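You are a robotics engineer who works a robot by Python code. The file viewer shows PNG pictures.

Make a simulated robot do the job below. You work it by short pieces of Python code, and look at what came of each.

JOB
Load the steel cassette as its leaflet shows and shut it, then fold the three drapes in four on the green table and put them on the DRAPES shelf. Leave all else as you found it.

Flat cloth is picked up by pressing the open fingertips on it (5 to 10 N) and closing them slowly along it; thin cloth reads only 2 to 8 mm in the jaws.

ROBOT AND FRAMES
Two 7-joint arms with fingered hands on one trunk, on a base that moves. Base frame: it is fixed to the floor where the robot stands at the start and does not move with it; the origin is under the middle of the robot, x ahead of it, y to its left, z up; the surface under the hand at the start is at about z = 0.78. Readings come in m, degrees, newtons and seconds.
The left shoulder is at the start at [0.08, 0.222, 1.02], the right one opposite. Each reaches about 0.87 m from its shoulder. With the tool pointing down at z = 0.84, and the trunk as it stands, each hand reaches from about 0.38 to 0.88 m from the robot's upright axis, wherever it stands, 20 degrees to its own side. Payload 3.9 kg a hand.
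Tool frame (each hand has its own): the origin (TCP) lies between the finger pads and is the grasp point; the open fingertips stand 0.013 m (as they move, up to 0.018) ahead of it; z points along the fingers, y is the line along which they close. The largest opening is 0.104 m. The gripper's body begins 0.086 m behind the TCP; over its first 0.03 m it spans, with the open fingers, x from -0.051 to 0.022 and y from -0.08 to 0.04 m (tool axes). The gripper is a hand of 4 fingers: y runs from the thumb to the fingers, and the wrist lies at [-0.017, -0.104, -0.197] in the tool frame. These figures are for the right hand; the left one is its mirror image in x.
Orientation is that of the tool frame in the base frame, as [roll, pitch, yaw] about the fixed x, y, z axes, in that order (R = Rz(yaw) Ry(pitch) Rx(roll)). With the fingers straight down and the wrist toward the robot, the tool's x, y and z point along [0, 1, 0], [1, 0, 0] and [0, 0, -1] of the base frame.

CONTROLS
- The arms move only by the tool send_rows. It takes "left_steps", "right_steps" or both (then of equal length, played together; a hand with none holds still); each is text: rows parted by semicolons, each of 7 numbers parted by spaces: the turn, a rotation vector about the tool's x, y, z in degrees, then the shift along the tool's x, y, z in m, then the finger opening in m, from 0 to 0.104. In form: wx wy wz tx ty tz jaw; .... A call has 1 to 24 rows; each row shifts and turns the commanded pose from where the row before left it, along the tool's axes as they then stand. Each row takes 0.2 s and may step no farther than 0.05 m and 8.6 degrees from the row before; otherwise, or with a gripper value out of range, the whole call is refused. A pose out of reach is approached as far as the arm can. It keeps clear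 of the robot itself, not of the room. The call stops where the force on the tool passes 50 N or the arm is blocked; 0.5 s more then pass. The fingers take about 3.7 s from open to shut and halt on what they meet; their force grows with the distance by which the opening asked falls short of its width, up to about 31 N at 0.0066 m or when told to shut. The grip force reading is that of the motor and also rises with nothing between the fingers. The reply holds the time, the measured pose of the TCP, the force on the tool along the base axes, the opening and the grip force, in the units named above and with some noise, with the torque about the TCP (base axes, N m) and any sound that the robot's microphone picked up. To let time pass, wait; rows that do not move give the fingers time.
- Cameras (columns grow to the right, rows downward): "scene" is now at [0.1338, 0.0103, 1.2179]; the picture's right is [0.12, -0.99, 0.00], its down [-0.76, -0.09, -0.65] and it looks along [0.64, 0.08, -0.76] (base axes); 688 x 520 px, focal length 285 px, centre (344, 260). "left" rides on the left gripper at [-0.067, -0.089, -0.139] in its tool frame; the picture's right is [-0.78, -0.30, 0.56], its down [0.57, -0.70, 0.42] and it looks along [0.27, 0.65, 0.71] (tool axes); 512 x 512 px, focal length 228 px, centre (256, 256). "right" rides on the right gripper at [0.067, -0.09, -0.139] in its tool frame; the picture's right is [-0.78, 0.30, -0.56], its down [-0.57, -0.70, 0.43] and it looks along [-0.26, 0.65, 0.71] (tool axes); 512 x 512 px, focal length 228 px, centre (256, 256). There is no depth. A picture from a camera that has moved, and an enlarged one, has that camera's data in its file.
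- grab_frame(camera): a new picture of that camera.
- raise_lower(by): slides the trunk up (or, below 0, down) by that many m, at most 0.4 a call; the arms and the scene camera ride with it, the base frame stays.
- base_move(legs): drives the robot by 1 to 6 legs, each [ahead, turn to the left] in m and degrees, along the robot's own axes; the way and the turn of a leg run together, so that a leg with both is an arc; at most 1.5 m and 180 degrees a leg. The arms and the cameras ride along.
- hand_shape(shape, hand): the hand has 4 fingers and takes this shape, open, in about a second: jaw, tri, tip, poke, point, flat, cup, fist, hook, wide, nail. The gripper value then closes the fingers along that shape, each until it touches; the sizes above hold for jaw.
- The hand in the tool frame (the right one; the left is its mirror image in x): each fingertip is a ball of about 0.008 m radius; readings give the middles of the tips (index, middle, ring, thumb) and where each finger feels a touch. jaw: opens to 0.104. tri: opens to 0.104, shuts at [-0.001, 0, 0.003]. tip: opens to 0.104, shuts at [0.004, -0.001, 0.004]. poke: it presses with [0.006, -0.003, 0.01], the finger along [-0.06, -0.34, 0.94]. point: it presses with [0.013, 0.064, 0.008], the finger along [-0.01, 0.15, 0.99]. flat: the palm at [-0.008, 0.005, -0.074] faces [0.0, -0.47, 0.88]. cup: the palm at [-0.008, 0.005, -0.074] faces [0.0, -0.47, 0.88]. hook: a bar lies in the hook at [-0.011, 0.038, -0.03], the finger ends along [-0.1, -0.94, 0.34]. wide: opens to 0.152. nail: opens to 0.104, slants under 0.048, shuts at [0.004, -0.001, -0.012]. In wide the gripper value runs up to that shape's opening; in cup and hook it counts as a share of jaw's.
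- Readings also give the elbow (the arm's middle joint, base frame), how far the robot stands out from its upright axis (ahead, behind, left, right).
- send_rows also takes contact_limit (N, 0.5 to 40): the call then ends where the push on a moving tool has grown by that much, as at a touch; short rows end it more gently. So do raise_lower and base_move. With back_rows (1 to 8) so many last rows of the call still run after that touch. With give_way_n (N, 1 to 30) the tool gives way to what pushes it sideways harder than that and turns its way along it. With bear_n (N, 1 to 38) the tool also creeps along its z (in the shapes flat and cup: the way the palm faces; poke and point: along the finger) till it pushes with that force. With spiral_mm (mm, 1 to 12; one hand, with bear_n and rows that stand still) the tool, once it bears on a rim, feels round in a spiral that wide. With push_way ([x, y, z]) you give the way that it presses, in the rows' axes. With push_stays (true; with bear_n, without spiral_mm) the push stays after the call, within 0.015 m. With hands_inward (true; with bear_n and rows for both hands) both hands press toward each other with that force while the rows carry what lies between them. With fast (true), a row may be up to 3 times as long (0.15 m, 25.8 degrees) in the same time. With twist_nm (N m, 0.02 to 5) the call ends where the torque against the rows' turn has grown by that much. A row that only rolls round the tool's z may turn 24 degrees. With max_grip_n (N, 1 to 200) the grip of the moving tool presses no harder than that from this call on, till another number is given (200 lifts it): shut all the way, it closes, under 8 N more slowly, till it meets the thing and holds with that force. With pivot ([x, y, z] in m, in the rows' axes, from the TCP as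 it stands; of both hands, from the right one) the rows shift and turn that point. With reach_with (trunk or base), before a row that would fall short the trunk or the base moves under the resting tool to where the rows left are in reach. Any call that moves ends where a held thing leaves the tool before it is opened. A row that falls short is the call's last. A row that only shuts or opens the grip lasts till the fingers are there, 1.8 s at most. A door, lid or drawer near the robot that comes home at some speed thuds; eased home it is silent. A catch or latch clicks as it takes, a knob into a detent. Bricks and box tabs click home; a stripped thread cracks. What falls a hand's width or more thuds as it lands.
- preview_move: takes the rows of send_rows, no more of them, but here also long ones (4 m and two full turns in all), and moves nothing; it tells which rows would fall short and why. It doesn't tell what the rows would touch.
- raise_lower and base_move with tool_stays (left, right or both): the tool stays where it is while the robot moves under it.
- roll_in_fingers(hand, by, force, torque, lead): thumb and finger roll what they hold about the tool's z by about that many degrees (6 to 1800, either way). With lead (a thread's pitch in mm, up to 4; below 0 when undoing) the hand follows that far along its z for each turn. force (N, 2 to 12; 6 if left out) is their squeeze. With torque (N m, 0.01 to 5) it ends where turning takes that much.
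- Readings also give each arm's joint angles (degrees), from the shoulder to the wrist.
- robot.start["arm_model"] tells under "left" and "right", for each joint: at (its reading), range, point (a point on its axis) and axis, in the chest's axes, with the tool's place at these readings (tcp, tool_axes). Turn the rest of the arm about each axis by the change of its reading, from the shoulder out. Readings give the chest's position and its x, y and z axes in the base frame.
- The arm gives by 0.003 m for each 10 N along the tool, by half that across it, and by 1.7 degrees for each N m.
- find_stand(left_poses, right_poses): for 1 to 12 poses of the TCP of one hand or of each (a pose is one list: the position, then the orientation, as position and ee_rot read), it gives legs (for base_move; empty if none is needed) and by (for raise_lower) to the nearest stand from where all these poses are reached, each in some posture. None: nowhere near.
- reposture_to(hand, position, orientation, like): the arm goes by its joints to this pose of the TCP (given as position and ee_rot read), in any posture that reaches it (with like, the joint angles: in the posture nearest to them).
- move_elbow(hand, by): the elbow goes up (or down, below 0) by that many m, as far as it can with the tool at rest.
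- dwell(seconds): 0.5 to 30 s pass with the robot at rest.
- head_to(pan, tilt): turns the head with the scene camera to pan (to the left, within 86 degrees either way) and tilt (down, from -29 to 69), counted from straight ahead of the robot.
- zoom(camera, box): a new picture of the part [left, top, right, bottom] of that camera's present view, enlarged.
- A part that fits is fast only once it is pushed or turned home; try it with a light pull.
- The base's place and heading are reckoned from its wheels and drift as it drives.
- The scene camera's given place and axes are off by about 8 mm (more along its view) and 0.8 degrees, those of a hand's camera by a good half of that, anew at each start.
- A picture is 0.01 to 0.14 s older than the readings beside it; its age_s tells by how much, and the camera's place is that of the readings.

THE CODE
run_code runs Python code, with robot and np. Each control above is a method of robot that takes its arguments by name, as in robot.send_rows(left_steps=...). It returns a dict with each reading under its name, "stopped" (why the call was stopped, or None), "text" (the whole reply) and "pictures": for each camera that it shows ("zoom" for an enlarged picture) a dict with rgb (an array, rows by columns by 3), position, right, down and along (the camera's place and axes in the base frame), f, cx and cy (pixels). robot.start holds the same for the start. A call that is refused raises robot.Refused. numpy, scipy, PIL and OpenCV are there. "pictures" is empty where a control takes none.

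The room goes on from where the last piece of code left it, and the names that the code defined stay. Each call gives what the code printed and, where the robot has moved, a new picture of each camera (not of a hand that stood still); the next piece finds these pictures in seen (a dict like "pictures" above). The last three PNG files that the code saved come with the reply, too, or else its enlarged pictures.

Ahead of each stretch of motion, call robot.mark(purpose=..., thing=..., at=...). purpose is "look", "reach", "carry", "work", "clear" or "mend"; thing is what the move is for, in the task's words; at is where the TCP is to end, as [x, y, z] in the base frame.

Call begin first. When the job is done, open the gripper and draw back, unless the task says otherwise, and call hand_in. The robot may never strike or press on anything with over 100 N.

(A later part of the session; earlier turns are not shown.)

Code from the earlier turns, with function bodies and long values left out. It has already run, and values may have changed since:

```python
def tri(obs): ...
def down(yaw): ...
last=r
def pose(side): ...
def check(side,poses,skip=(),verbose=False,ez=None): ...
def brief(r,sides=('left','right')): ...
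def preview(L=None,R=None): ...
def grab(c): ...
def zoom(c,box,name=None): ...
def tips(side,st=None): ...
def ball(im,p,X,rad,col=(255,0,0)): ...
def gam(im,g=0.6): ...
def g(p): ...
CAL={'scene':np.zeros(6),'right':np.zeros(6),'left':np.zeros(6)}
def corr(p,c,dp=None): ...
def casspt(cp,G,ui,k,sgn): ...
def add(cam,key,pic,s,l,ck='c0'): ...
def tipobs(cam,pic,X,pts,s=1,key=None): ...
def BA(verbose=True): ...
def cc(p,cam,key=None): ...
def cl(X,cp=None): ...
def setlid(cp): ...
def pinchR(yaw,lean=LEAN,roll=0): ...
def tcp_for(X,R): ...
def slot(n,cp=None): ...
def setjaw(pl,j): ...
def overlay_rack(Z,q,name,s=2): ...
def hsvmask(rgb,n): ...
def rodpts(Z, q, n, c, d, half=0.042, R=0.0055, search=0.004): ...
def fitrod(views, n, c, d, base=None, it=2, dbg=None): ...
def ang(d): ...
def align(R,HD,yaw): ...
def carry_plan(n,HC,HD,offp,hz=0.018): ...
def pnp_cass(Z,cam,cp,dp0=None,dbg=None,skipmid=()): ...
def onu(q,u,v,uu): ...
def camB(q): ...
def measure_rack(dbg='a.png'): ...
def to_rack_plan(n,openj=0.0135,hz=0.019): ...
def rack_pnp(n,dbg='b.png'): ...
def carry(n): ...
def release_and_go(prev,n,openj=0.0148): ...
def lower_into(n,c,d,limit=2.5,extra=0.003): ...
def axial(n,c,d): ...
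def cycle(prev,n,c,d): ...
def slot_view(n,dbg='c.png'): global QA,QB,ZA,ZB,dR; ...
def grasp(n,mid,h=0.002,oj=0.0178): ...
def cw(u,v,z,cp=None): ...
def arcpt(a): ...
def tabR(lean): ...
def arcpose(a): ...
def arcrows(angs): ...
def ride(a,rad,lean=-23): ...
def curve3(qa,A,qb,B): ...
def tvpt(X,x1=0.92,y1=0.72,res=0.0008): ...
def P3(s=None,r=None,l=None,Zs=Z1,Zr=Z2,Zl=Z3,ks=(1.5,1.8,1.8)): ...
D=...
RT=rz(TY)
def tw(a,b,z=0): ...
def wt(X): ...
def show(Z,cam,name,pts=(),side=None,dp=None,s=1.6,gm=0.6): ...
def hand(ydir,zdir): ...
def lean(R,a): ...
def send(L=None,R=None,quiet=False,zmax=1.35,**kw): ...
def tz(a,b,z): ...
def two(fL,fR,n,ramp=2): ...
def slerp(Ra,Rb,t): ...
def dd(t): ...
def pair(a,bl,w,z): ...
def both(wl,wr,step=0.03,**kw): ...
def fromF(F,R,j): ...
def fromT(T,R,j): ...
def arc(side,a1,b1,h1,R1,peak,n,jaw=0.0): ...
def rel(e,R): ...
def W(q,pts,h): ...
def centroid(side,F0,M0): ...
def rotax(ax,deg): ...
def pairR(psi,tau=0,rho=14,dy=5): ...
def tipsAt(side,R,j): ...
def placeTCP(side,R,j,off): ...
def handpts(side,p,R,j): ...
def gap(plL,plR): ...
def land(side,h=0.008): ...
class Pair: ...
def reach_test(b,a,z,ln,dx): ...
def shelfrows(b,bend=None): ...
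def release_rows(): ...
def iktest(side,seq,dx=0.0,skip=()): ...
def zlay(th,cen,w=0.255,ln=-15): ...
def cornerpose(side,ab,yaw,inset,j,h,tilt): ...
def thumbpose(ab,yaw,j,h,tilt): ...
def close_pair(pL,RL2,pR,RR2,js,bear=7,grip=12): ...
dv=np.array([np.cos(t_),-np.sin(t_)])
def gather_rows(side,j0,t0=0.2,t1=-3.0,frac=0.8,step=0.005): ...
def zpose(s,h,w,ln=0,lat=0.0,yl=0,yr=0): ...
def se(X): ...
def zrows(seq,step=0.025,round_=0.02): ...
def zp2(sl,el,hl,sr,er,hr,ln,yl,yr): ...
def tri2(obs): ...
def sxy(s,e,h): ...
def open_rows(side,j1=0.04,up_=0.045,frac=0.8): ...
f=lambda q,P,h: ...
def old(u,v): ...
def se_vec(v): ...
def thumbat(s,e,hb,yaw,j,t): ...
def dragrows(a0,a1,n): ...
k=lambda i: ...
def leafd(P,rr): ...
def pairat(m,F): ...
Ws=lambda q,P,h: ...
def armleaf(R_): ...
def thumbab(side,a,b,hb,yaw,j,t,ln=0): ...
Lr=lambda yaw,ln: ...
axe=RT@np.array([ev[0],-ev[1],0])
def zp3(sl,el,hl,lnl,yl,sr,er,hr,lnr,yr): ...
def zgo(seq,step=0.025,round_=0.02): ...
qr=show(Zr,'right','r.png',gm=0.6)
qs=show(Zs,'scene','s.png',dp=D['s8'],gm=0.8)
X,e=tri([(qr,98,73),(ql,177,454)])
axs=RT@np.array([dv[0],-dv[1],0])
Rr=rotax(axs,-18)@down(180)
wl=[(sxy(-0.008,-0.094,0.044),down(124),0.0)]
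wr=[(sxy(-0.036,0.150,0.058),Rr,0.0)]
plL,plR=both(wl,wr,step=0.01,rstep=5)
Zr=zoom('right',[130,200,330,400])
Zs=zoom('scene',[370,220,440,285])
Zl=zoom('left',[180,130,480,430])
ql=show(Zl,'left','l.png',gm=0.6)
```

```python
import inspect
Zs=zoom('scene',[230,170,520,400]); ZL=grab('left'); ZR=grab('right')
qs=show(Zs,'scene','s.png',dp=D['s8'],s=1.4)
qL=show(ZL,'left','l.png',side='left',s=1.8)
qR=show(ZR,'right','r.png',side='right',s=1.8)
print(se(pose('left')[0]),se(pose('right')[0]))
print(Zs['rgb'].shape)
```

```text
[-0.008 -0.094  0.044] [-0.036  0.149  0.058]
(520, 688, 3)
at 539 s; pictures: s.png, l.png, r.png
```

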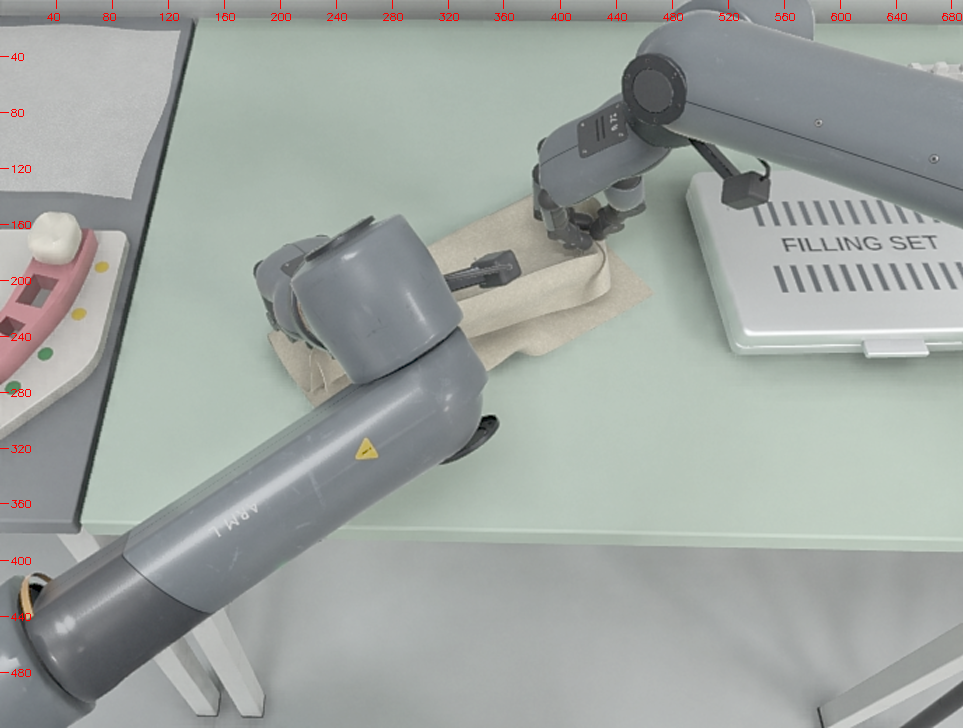

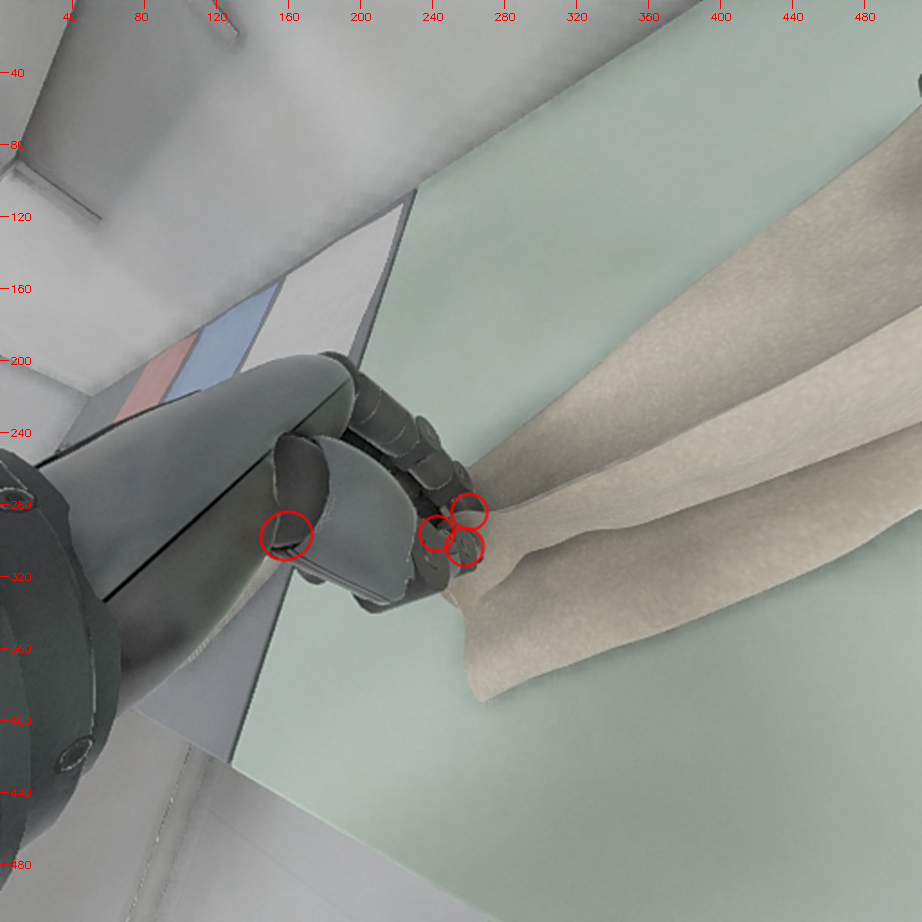

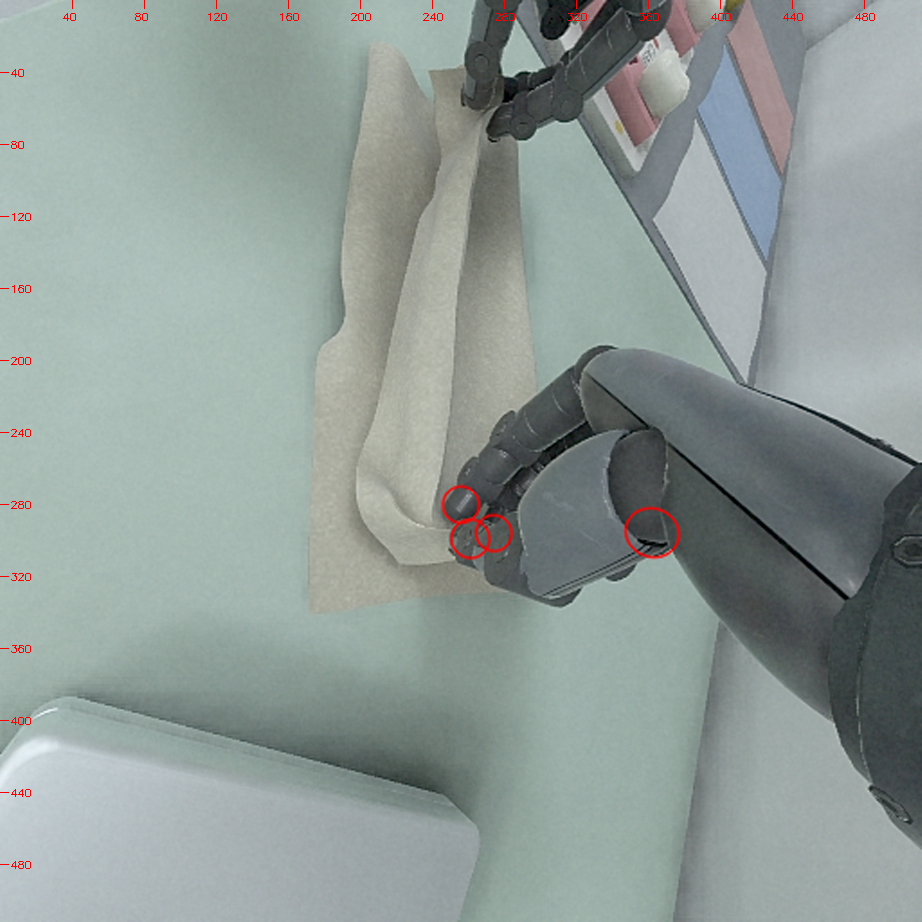

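```python
Zs2=zoom('scene',[380,215,440,265]); ZR2=zoom('right',[160,210,300,350]); ZL2=zoom('left',[200,240,360,400])
qs2=show(Zs2,'scene','s.png',dp=D['s8'],s=1.4)
qR2=show(ZR2,'right','r.png',side='right',s=1.8)
qL2=show(ZL2,'left','l.png',side='left',s=1.8)
print('R cam', f(qR,[(310/1.8,613/1.8),(373/1.8,42/1.8),(320/1.8,348/1.8),(343/1.8,325/1.8)],0.002))
print('L cam', f(qL,[(484/1.8,702/1.8),(920/1.8,510/1.8)],0.002))
print('S', f(qs,[(653/1.4,293/1.4),(530/1.4,355/1.4),(590/1.4,197/1.4),(528/1.4,197/1.4),(268/1.4,335/1.4)],0.002))
```

```text
R cam [[-0.087, 0.185], [-0.059, -0.141], [-0.086, 0.059], [-0.074, 0.043]]
L cam [[-0.06, -0.131], [-0.075, 0.042]]
S [[-0.089, 0.186], [-0.082, 0.056], [0.029, 0.213], [0.06, 0.163], [0.052, -0.119]]
at 539 s; pictures: s.png, r.png, l.png
```

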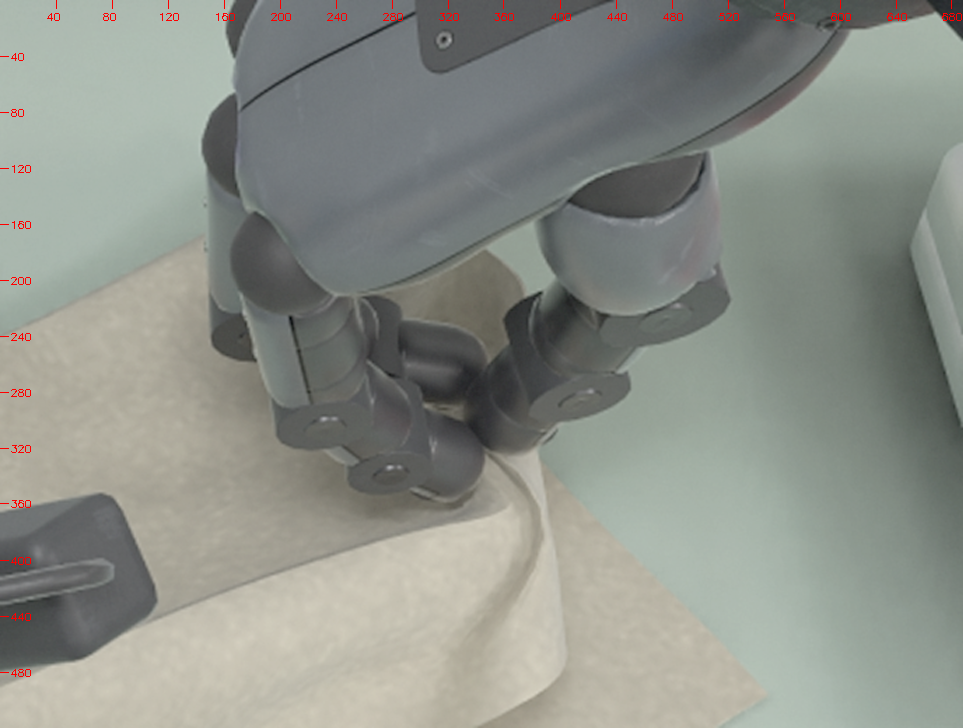

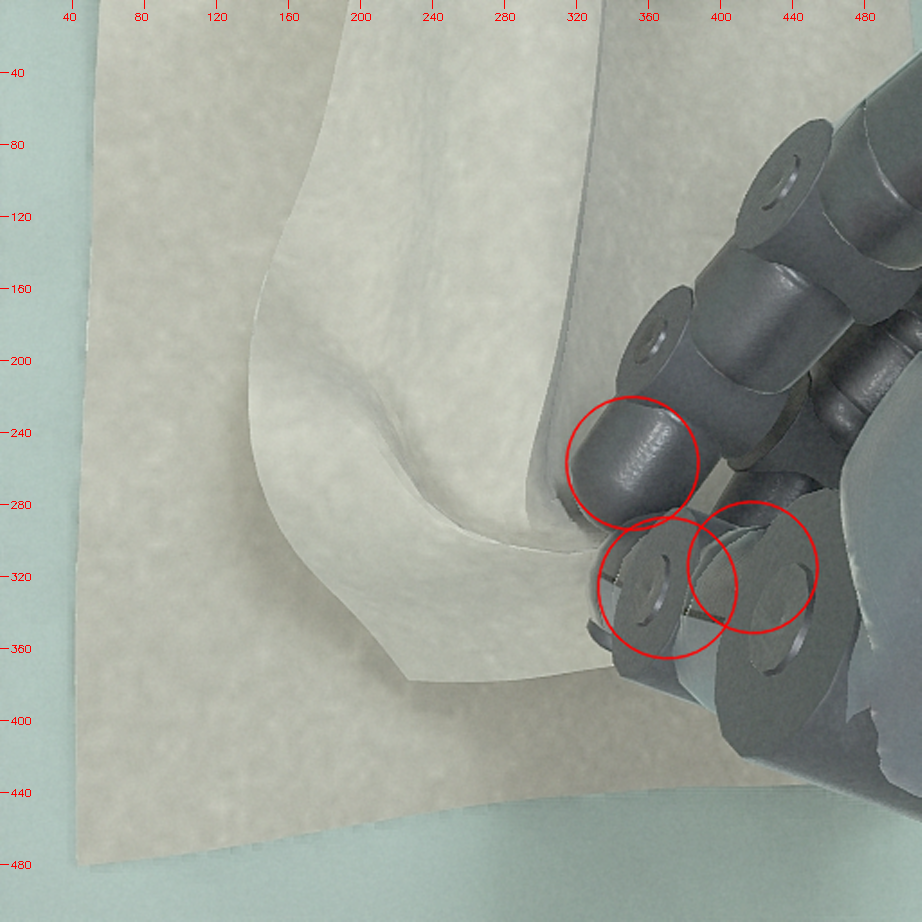

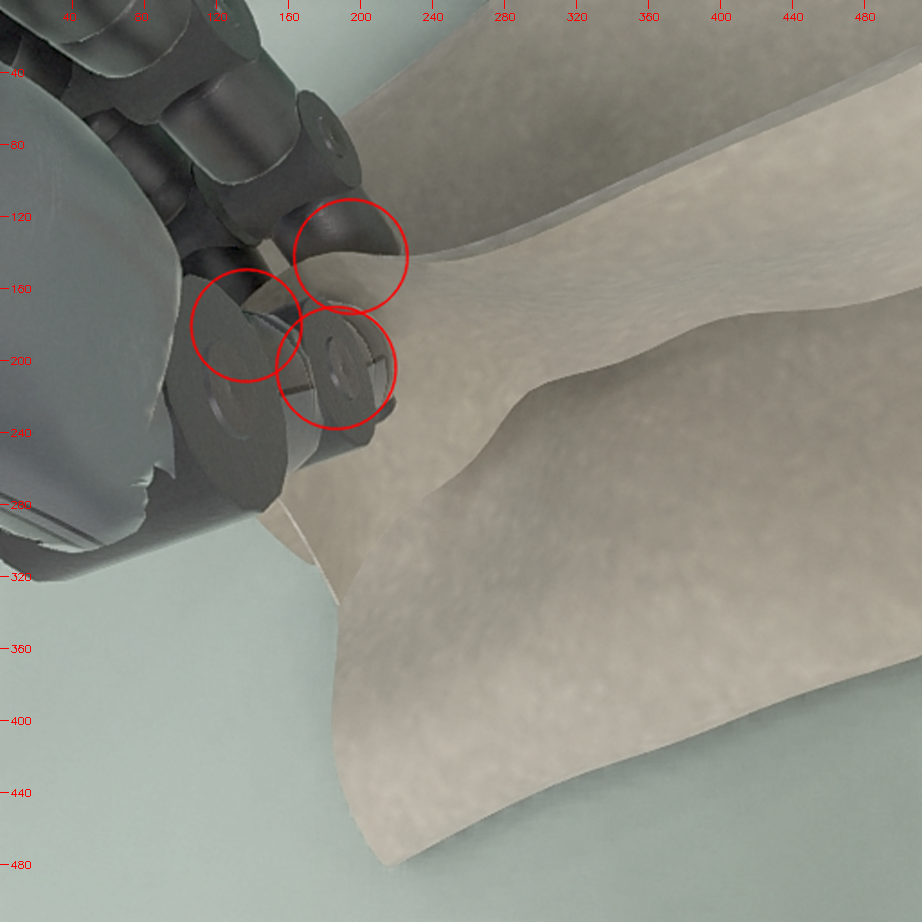

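```python
ZR3=zoom('right',[190,0,310,120]); qR3=show(ZR3,'right','r.png',side='left',s=1.8)
Zs3=zoom('scene',[295,240,365,310]); qs3=show(Zs3,'scene','s.png',dp=D['s8'],s=1.4,side='left')
X=tri([(qR2,408/1.8,680/1.8),(qs2,565/1.4,672/1.4)]); print(X, se(X[0]) if isinstance(X,tuple) else se(X))
for h in (0.002,0.01,0.02,0.03): print(h,f(qR2,[(408/1.8,680/1.8)],h))
X=tri([(qR,373/1.8,42/1.8),(qL2,388/1.8,866/1.8)]); print(X, se(X[0]) if isinstance(X,tuple) else se(X))
```

```text
(array([0.5084, 0.205 , 0.7764]), [0.0106, 0.0106]) [-0.051  0.166 -0.004]
0.002 [[-0.042, 0.167]]
0.01 [[-0.046, 0.166]]
0.02 [[-0.051, 0.165]]
0.03 [[-0.057, 0.164]]
(array([0.3266, 0.436 , 0.791 ]), [0.0006, 0.0006]) [-0.062 -0.128  0.011]
at 539 s; pictures: r.png, s.png
```

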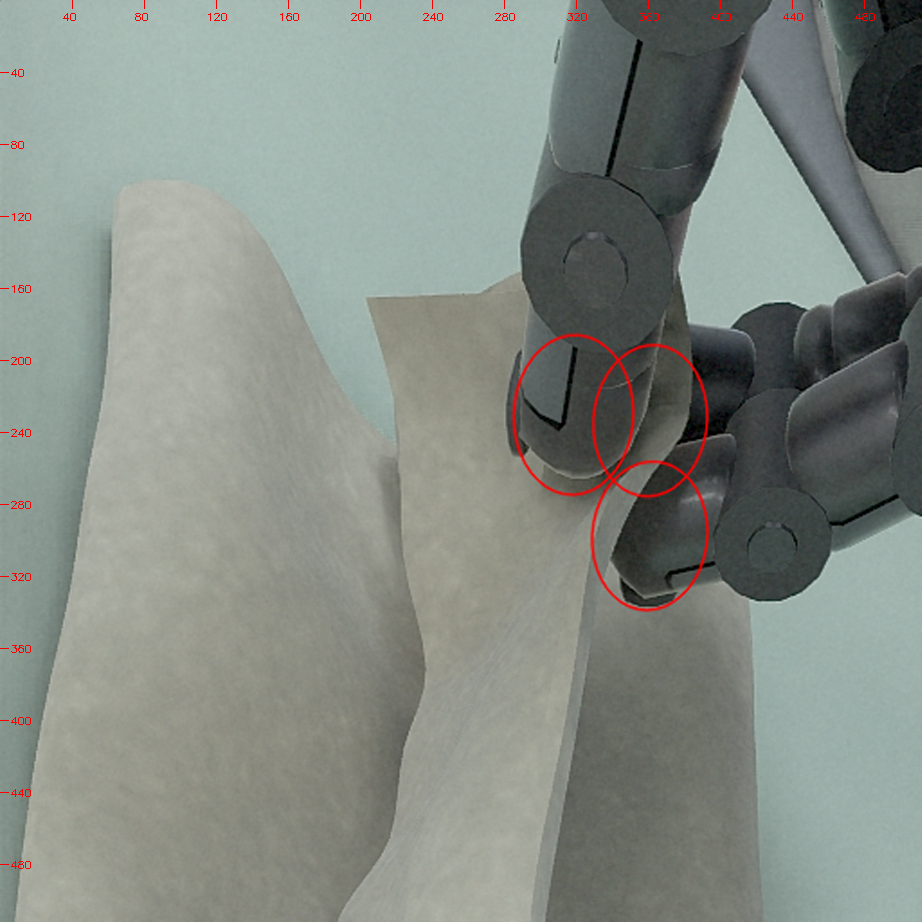

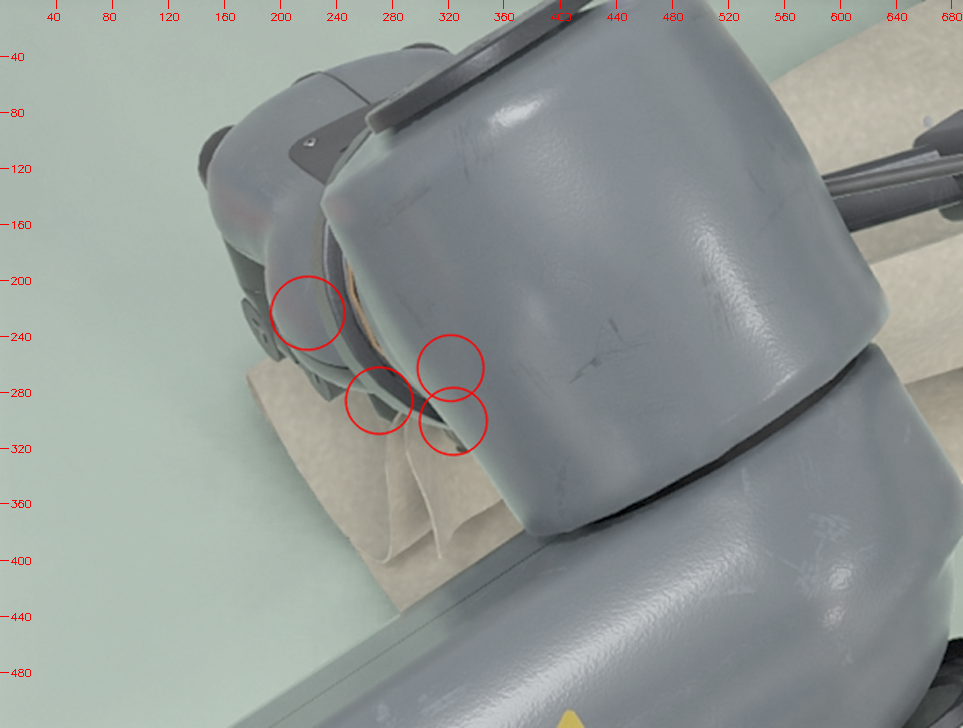

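```python
robot.mark(purpose='work',thing='beige drape',at=sxy(-0.046,0.134,0.024).tolist())
pl,Rl=pose('left'); pr,Rr=pose('right')
wl=[(sxy(-0.013,-0.094,0.037),down(124),0.0),(sxy(-0.013,-0.103,0.030),down(122),0.0),(sxy(-0.011,-0.111,0.024),down(120),0.0)]
wr=[(sxy(-0.052,0.152,0.050),rotax(axs,-18)@down(176),0.0),(sxy(-0.051,0.143,0.036),rotax(axs,-10)@down(171),0.0),(sxy(-0.046,0.134,0.026),down(166),0.0)]
L,R_=both(wl,wr,step=0.008,round_=0.006)
print(len(L)); 
r=send(L=L,R=R_,max_grip_n=14)
ZR2=zoom('right',[130,180,330,380]); qR2=show(ZR2,'right','r.png',side='right',s=1.8)
Zs=zoom('scene',[280,190,460,330]); qs=show(Zs,'scene','s.png',dp=D['s8'],s=1.4)
ZL2=zoom('left',[180,220,380,420]); qL2=show(ZL2,'left','l.png',side='left',s=1.8)
```

```text
9
t=541.3 stop=None
 left p=[0.378, 0.4521, 0.8044] rot=[180.0, 0.3, 120.1] F=[-0.8, 0.4, -0.2] M=[-0.04, -0.16, -0.04] open=0.0074 grip=13.4 q=[14.8, 16.0, -50.5, 102.1, -15.1, -92.1, 80.2] elbow=[0.0289, 0.6489, 0.945]
 right p=[0.4936, 0.2333, 0.8055] rot=[179.8, 0.2, 166.1] F=[0.2, 0.0, 0.2] M=[-0.02, 0.03, 0.01] open=0.0065 grip=14.6 q=[48.2, 51.8, -60.3, 82.5, 97.4, -48.8, -47.9] elbow=[0.1852, -0.023, 1.1132]
  | left joints allow a turn about the tool's z of: [270.0, -40.0]
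  | right joints allow a turn about the tool's z of: [100.0, -60.0]
at 541 s; pictures: scene, right, left, r.png, s.png, l.png
```

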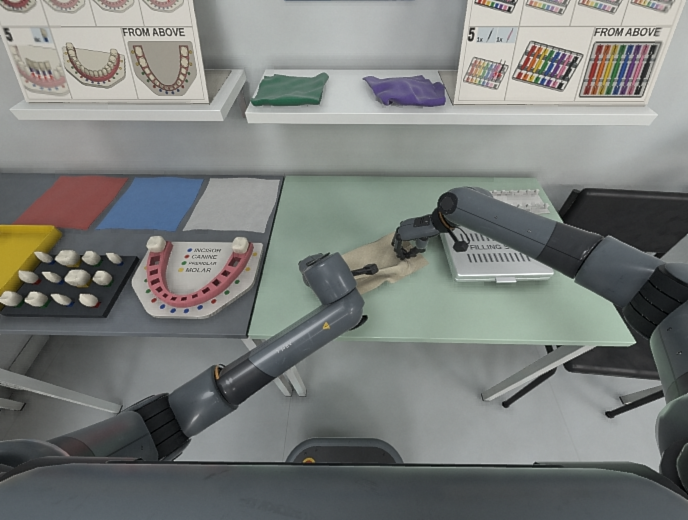

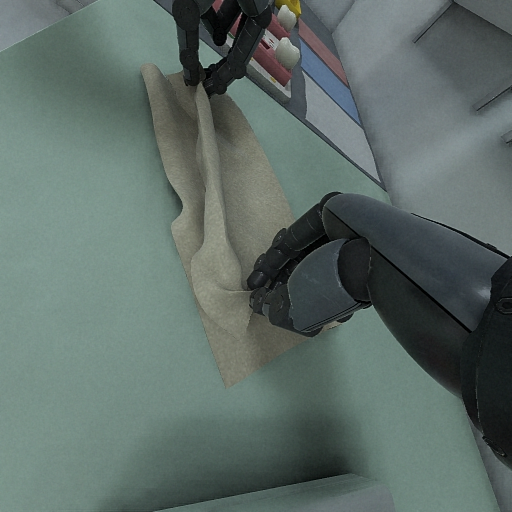

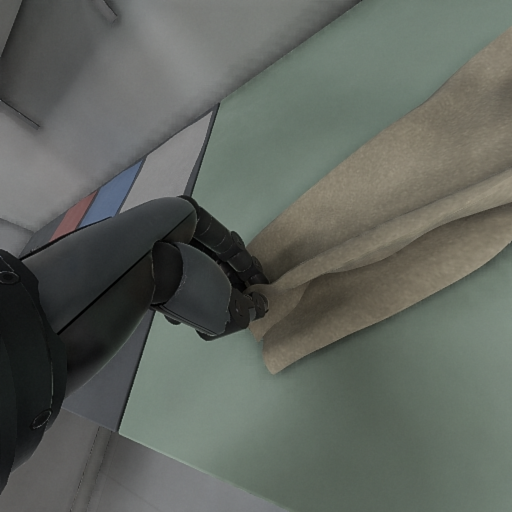

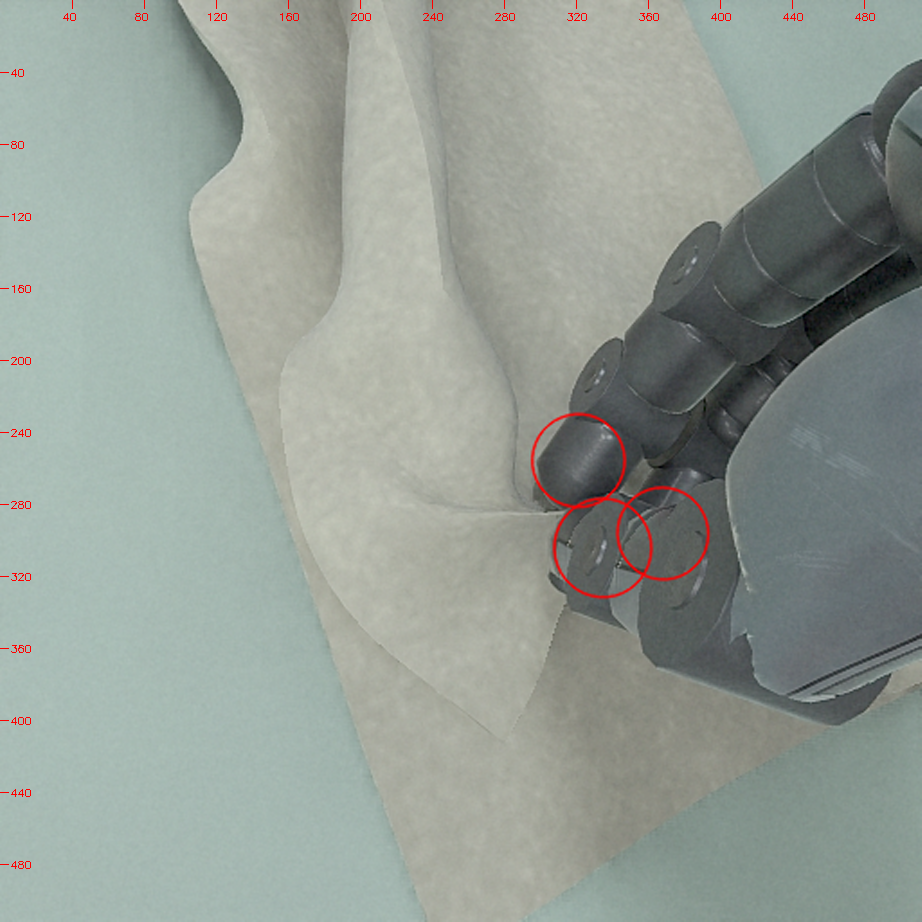

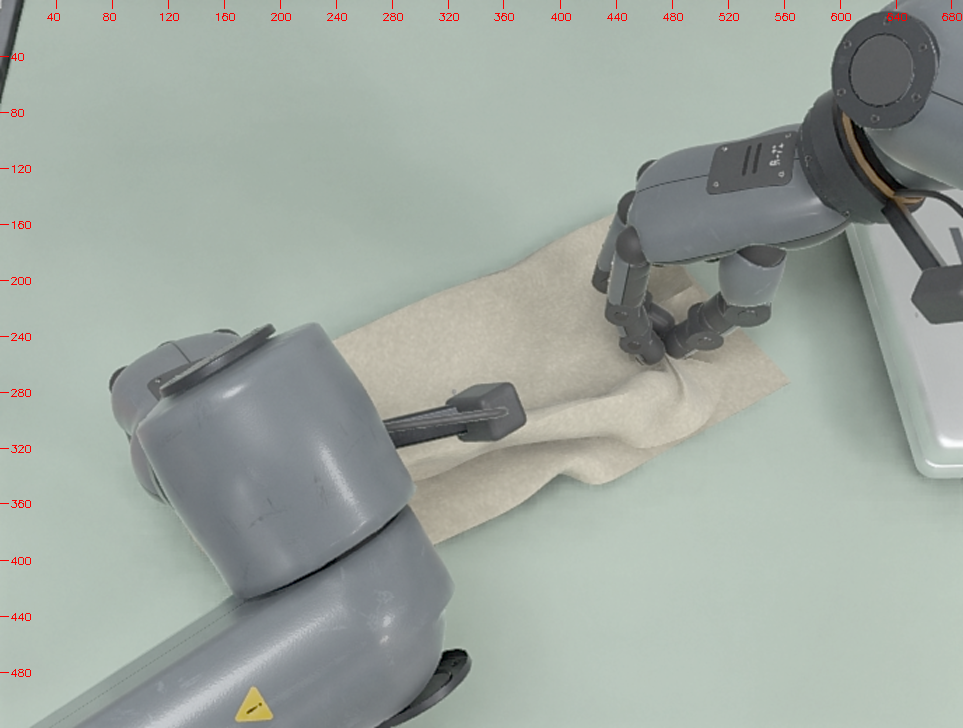

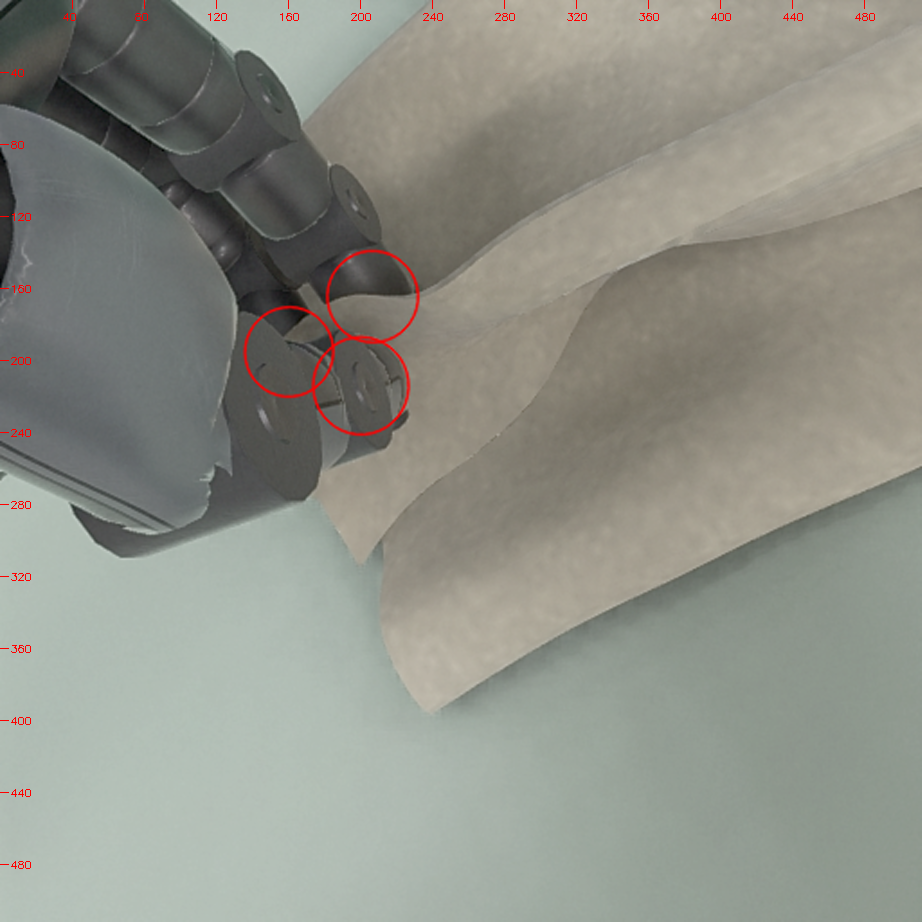

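```python
ZR2=zoom('right',[120,50,320,250]); qR2=show(ZR2,'right','r.png',side='right',s=1.8)
ZL2=zoom('left',[300,120,512,332]); qL2=show(ZL2,'left','l.png',side='left',s=1.8)
Zs=zoom('scene',[350,235,430,295]); qs=show(Zs,'scene','s.png',dp=D['s8'],s=1.4)
print(se(qR2['position']),se(qL2['position']),se(qs['position']))
qR=corr(seen['right'],CAL['right']); qL=corr(seen['left'],CAL['left'])
print('R',f(qR,[(226,388),(239,340),(143,66),(172,224),(191,265)],0.003))
print('L',f(qL,[(274,374),(258,342),(511,249)],0.005))
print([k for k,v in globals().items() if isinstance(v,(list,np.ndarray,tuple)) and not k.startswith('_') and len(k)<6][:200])
```

```text
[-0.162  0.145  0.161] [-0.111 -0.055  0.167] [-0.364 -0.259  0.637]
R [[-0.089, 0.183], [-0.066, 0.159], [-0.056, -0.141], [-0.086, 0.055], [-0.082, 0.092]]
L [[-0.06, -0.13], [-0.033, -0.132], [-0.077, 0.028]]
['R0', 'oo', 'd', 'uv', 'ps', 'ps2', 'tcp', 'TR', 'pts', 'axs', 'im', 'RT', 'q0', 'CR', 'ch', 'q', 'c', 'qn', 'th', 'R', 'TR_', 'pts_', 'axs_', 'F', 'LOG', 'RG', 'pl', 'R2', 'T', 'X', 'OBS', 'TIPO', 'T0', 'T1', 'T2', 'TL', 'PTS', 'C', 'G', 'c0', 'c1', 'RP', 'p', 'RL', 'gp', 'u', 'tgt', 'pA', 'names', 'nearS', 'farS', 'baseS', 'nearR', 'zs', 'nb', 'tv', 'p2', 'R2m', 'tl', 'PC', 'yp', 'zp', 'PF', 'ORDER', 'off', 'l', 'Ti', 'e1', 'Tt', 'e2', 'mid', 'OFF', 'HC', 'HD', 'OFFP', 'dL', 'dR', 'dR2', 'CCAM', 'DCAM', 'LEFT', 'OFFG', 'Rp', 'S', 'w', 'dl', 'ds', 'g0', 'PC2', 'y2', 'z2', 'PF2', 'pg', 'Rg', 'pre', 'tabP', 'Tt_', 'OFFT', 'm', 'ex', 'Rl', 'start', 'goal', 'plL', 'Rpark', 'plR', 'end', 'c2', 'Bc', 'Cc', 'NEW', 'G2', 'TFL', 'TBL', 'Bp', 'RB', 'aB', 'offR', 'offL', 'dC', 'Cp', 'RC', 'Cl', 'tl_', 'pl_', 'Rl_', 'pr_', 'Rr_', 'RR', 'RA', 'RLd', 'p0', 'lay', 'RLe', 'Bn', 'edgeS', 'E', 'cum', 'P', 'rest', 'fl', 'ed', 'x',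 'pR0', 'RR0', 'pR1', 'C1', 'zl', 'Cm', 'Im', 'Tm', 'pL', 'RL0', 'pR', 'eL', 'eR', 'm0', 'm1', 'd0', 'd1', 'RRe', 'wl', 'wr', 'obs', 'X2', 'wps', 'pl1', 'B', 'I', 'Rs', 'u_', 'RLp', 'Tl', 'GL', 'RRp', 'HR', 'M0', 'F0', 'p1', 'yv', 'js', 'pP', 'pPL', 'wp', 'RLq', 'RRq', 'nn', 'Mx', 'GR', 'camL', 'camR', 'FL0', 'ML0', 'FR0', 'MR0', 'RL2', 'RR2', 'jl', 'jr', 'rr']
at 541 s; pictures: r.png, l.png, s.png
```

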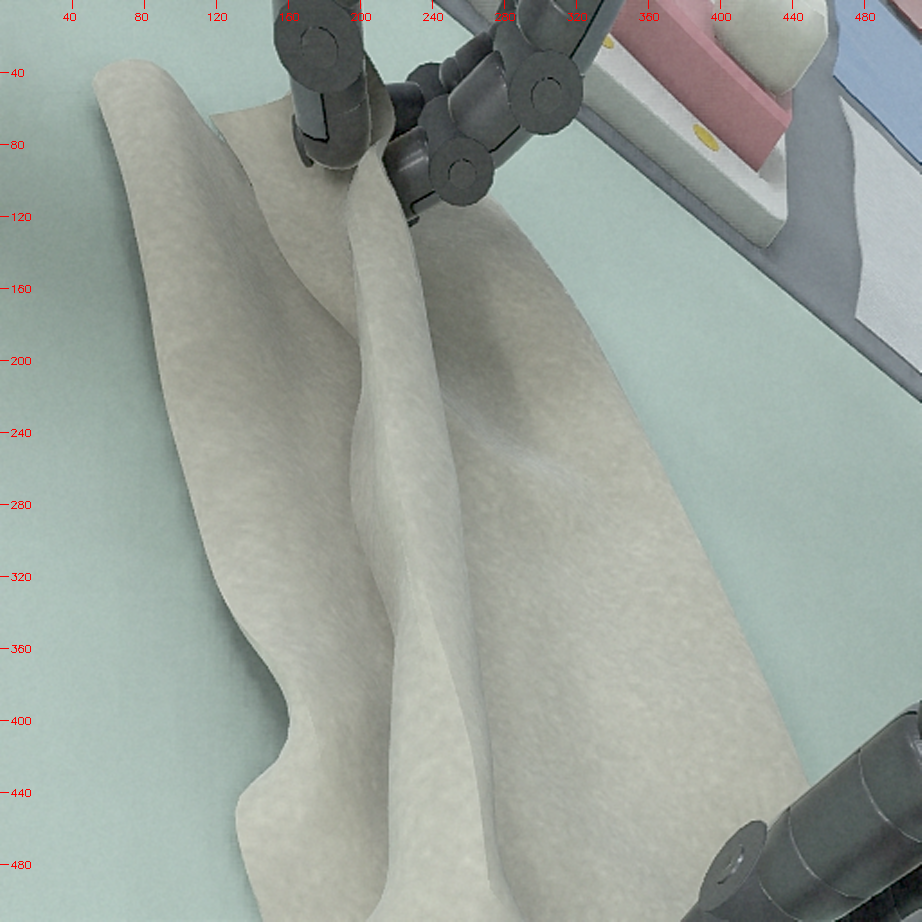

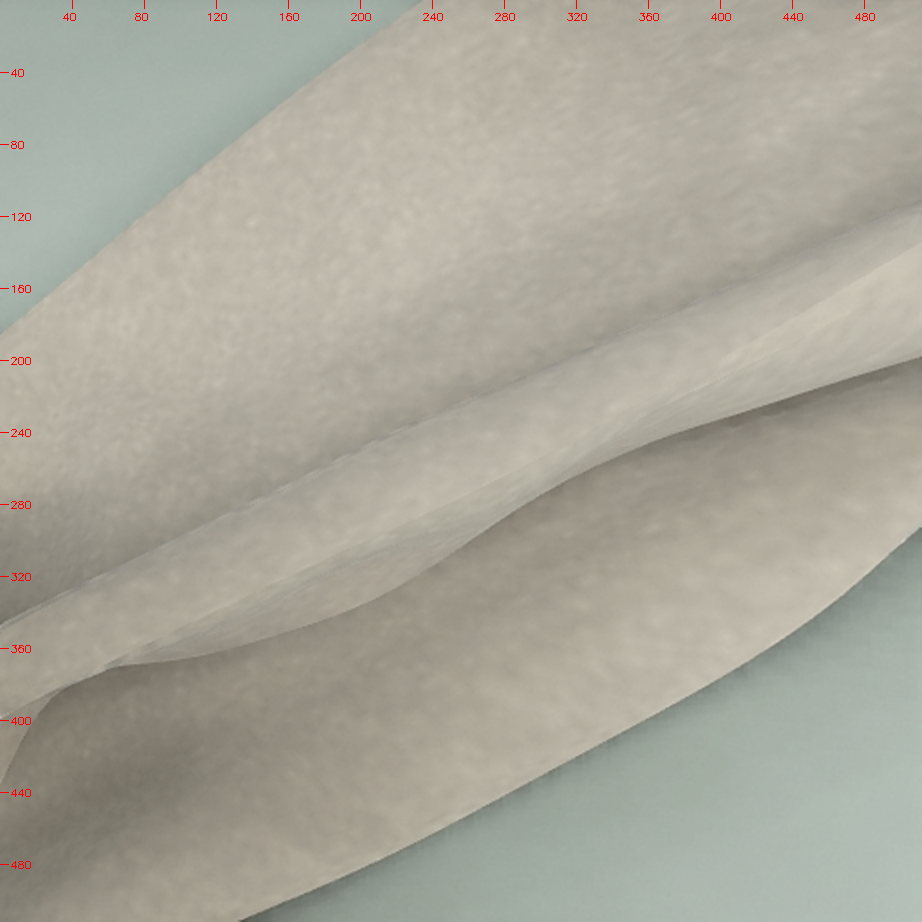

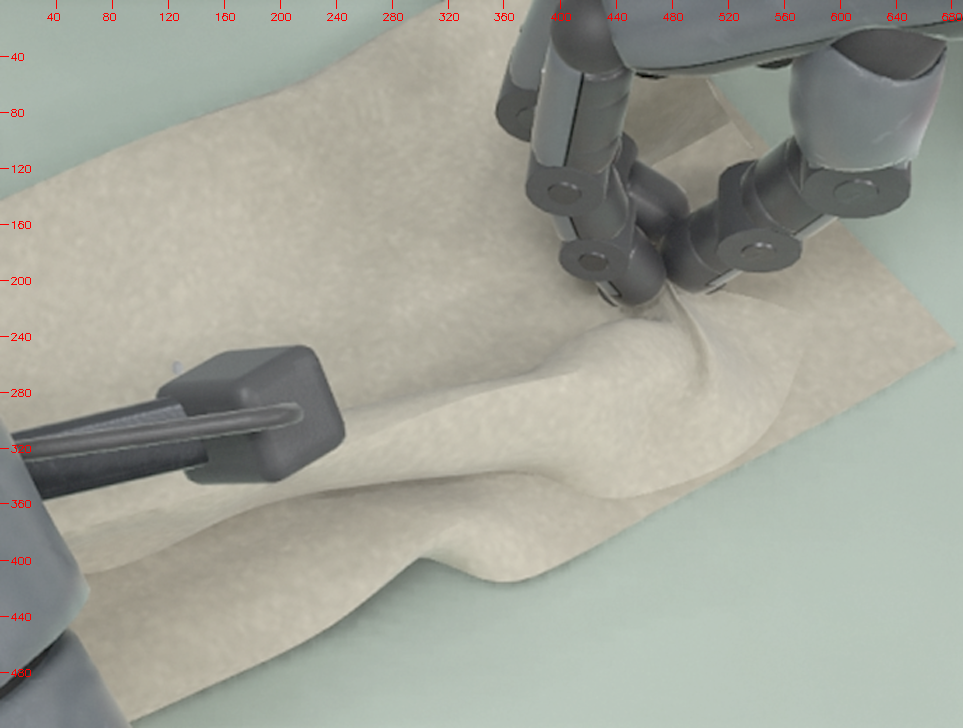

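```python
robot.mark(purpose='work',thing='beige drape',at=sxy(-0.022,0.136,0.025).tolist())
wl=[(sxy(0.013,-0.111,0.023),down(120),0.0)]
wr=[(sxy(-0.022,0.137,0.025),down(166),0.0)]
L,R_=both(wl,wr,step=0.009,round_=0.006)
print(len(L)); 
r=send(L=L,R=R_,max_grip_n=14)
ZR2=zoom('right',[100,40,340,400]); qR2=show(ZR2,'right','r.png',side='right',s=1.8)
Zs=zoom('scene',[310,210,440,310]); qs=show(Zs,'scene','s.png',dp=D['s8'],s=1.4)
ZL2=zoom('left',[230,130,512,412]); qL2=show(ZL2,'left','l.png',side='left',s=1.8)
```

```text
4
t=542.7 stop=None
 left p=[0.3966, 0.4663, 0.8026] rot=[179.8, -0.1, 120.1] F=[-0.9, 0.4, -0.4] M=[-0.04, -0.17, -0.05] open=0.0074 grip=13.8 q=[16.4, 16.5, -48.4, 99.6, -13.5, -90.3, 78.7] elbow=[0.038, 0.6523, 0.949]
 right p=[0.515, 0.2454, 0.8053] rot=[-179.7, 0.3, 166.1] F=[0.4, 0.0, -0.1] M=[0.0, 0.06, 0.02] open=0.0065 grip=13.4 q=[50.9, 46.9, -60.3, 75.7, 97.3, -50.6, -49.3] elbow=[0.2009, -0.001, 1.1099]
  | left joints allow a turn about the tool's z of: [260.0, -50.0]
  | right joints allow a turn about the tool's z of: [110.0, -40.0]
at 543 s; pictures: scene, right, left, r.png, s.png, l.png
```

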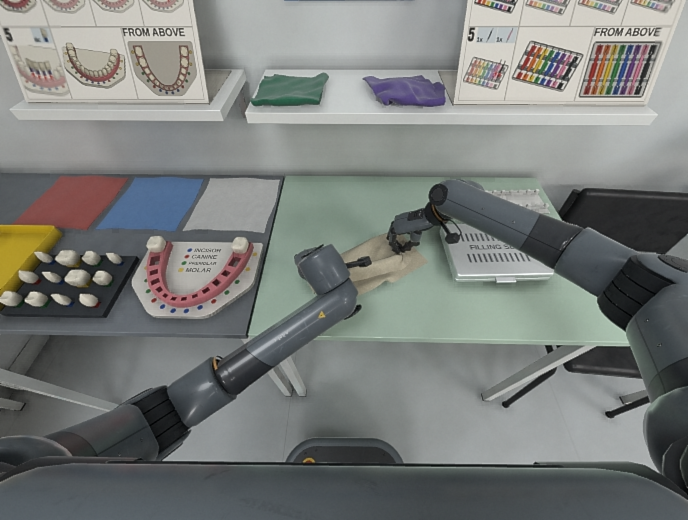

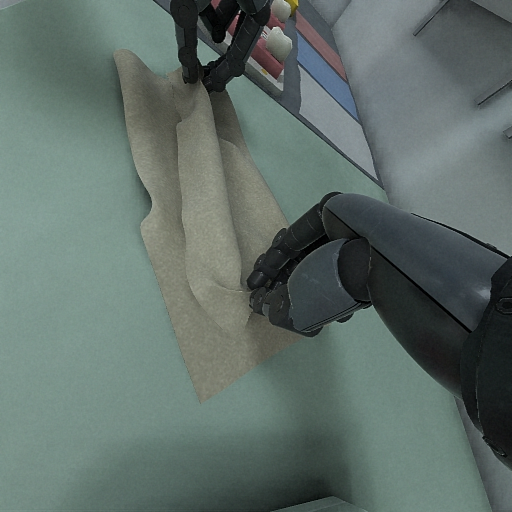

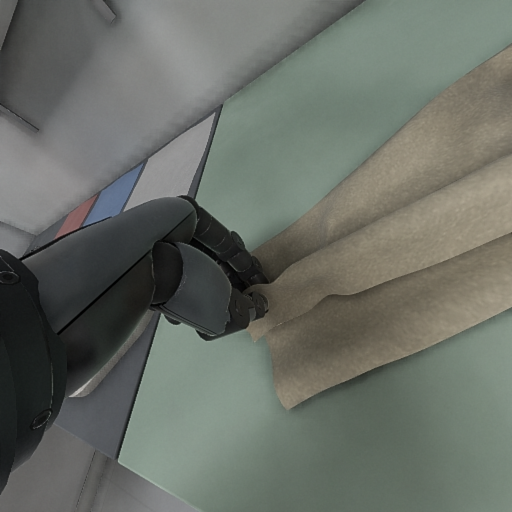

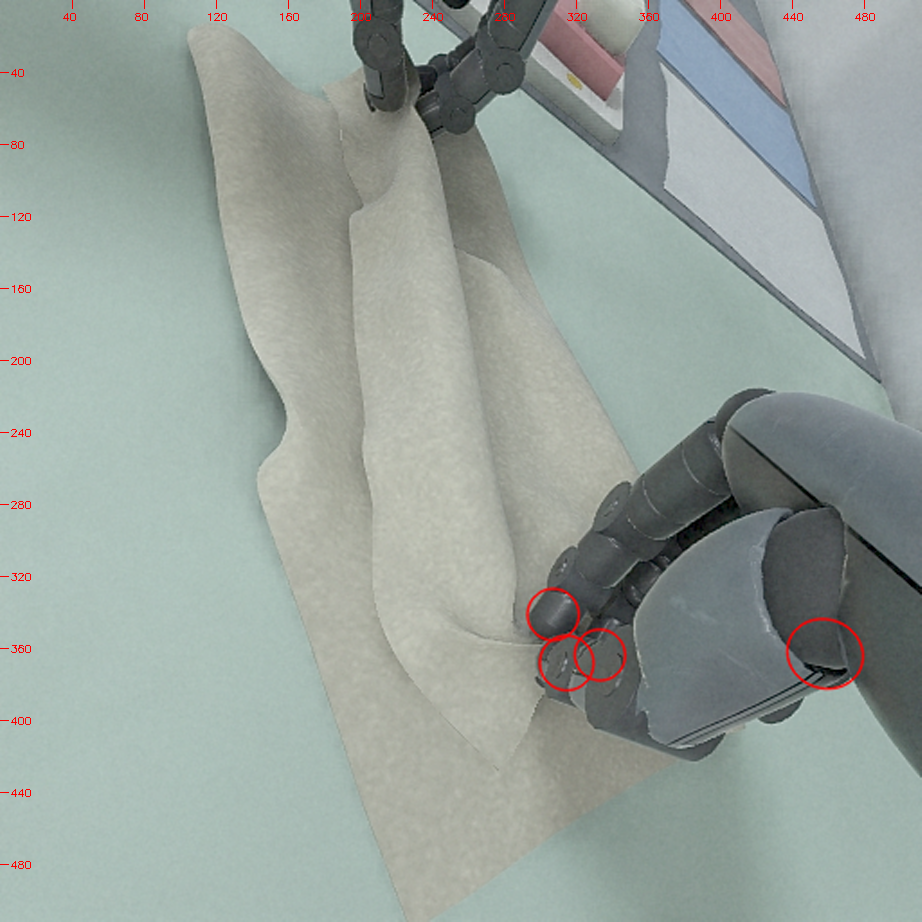

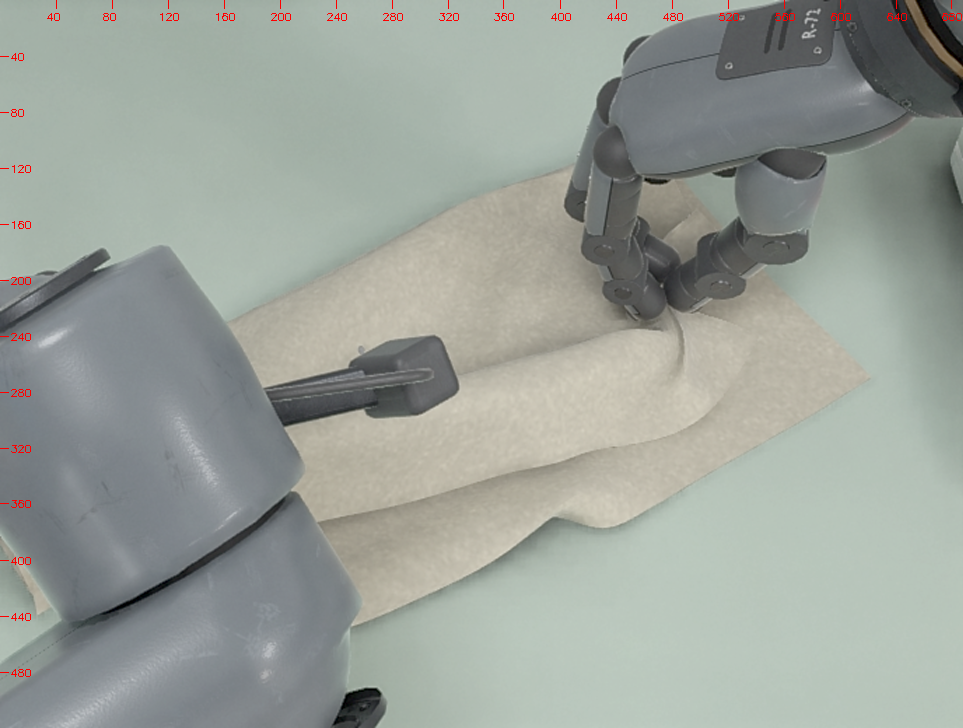

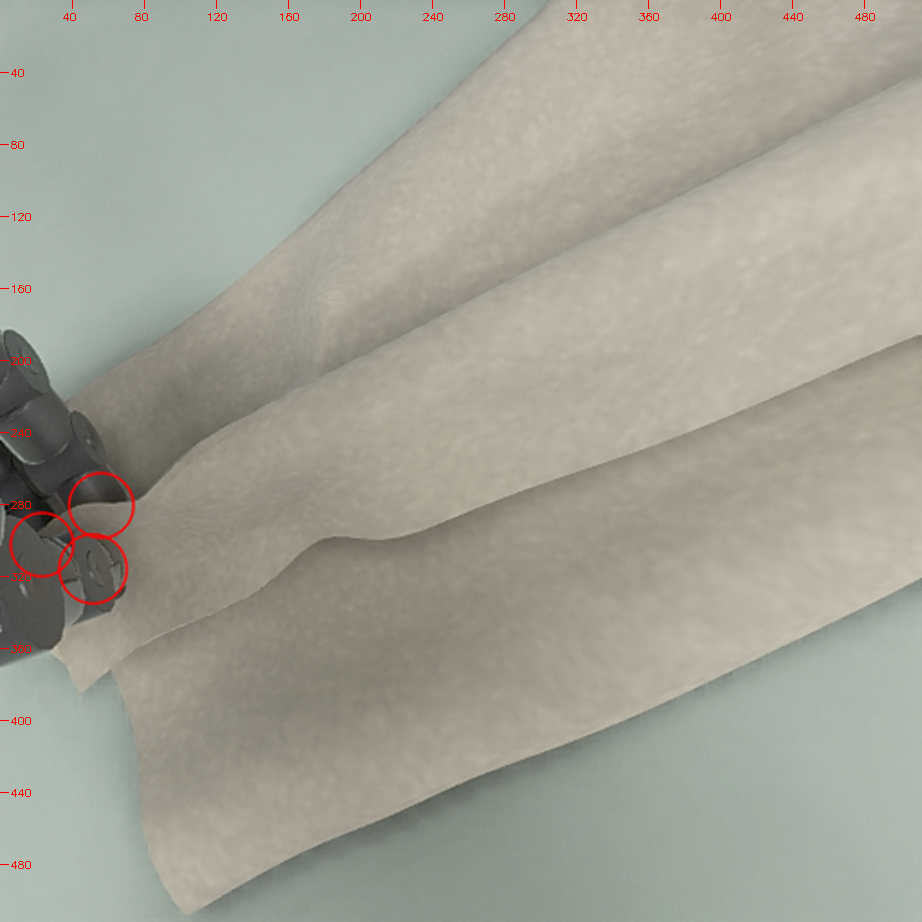

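```python
print(axe,axs,se_vec(rotax(axe,-20)@down(120)[:,2]) if callable(se_vec) else None)
for sg in (1,-1):
    z=(rotax(axe,sg*20)@down(120))[:,2]; print(sg, z@axs, z@axe)
print(last['left_fingertips'],last['right_fingertips'])
```

```text
[ 0.5878 -0.809   0.    ] [0.809  0.5878 0.    ] [-0.342  0.   ]
1 0.3420201433256688 1.256169386529433e-17
-1 -0.34202014332566855 3.6397254766039496e-17
[[-0.0083, 0.0093, 0.0024], [0.0109, 0.0097, 0.0026], [0.0301, -0.004, -0.0642], [-0.0012, -0.0057, 0.0006]] [[0.0087, 0.0094, 0.0027], [-0.0115, 0.0073, 0.0028], [-0.0306, -0.0041, -0.0637], [-0.0001, -0.0042, 0.0001]]
at 543 s; pictures: none, as the robot has not moved
```

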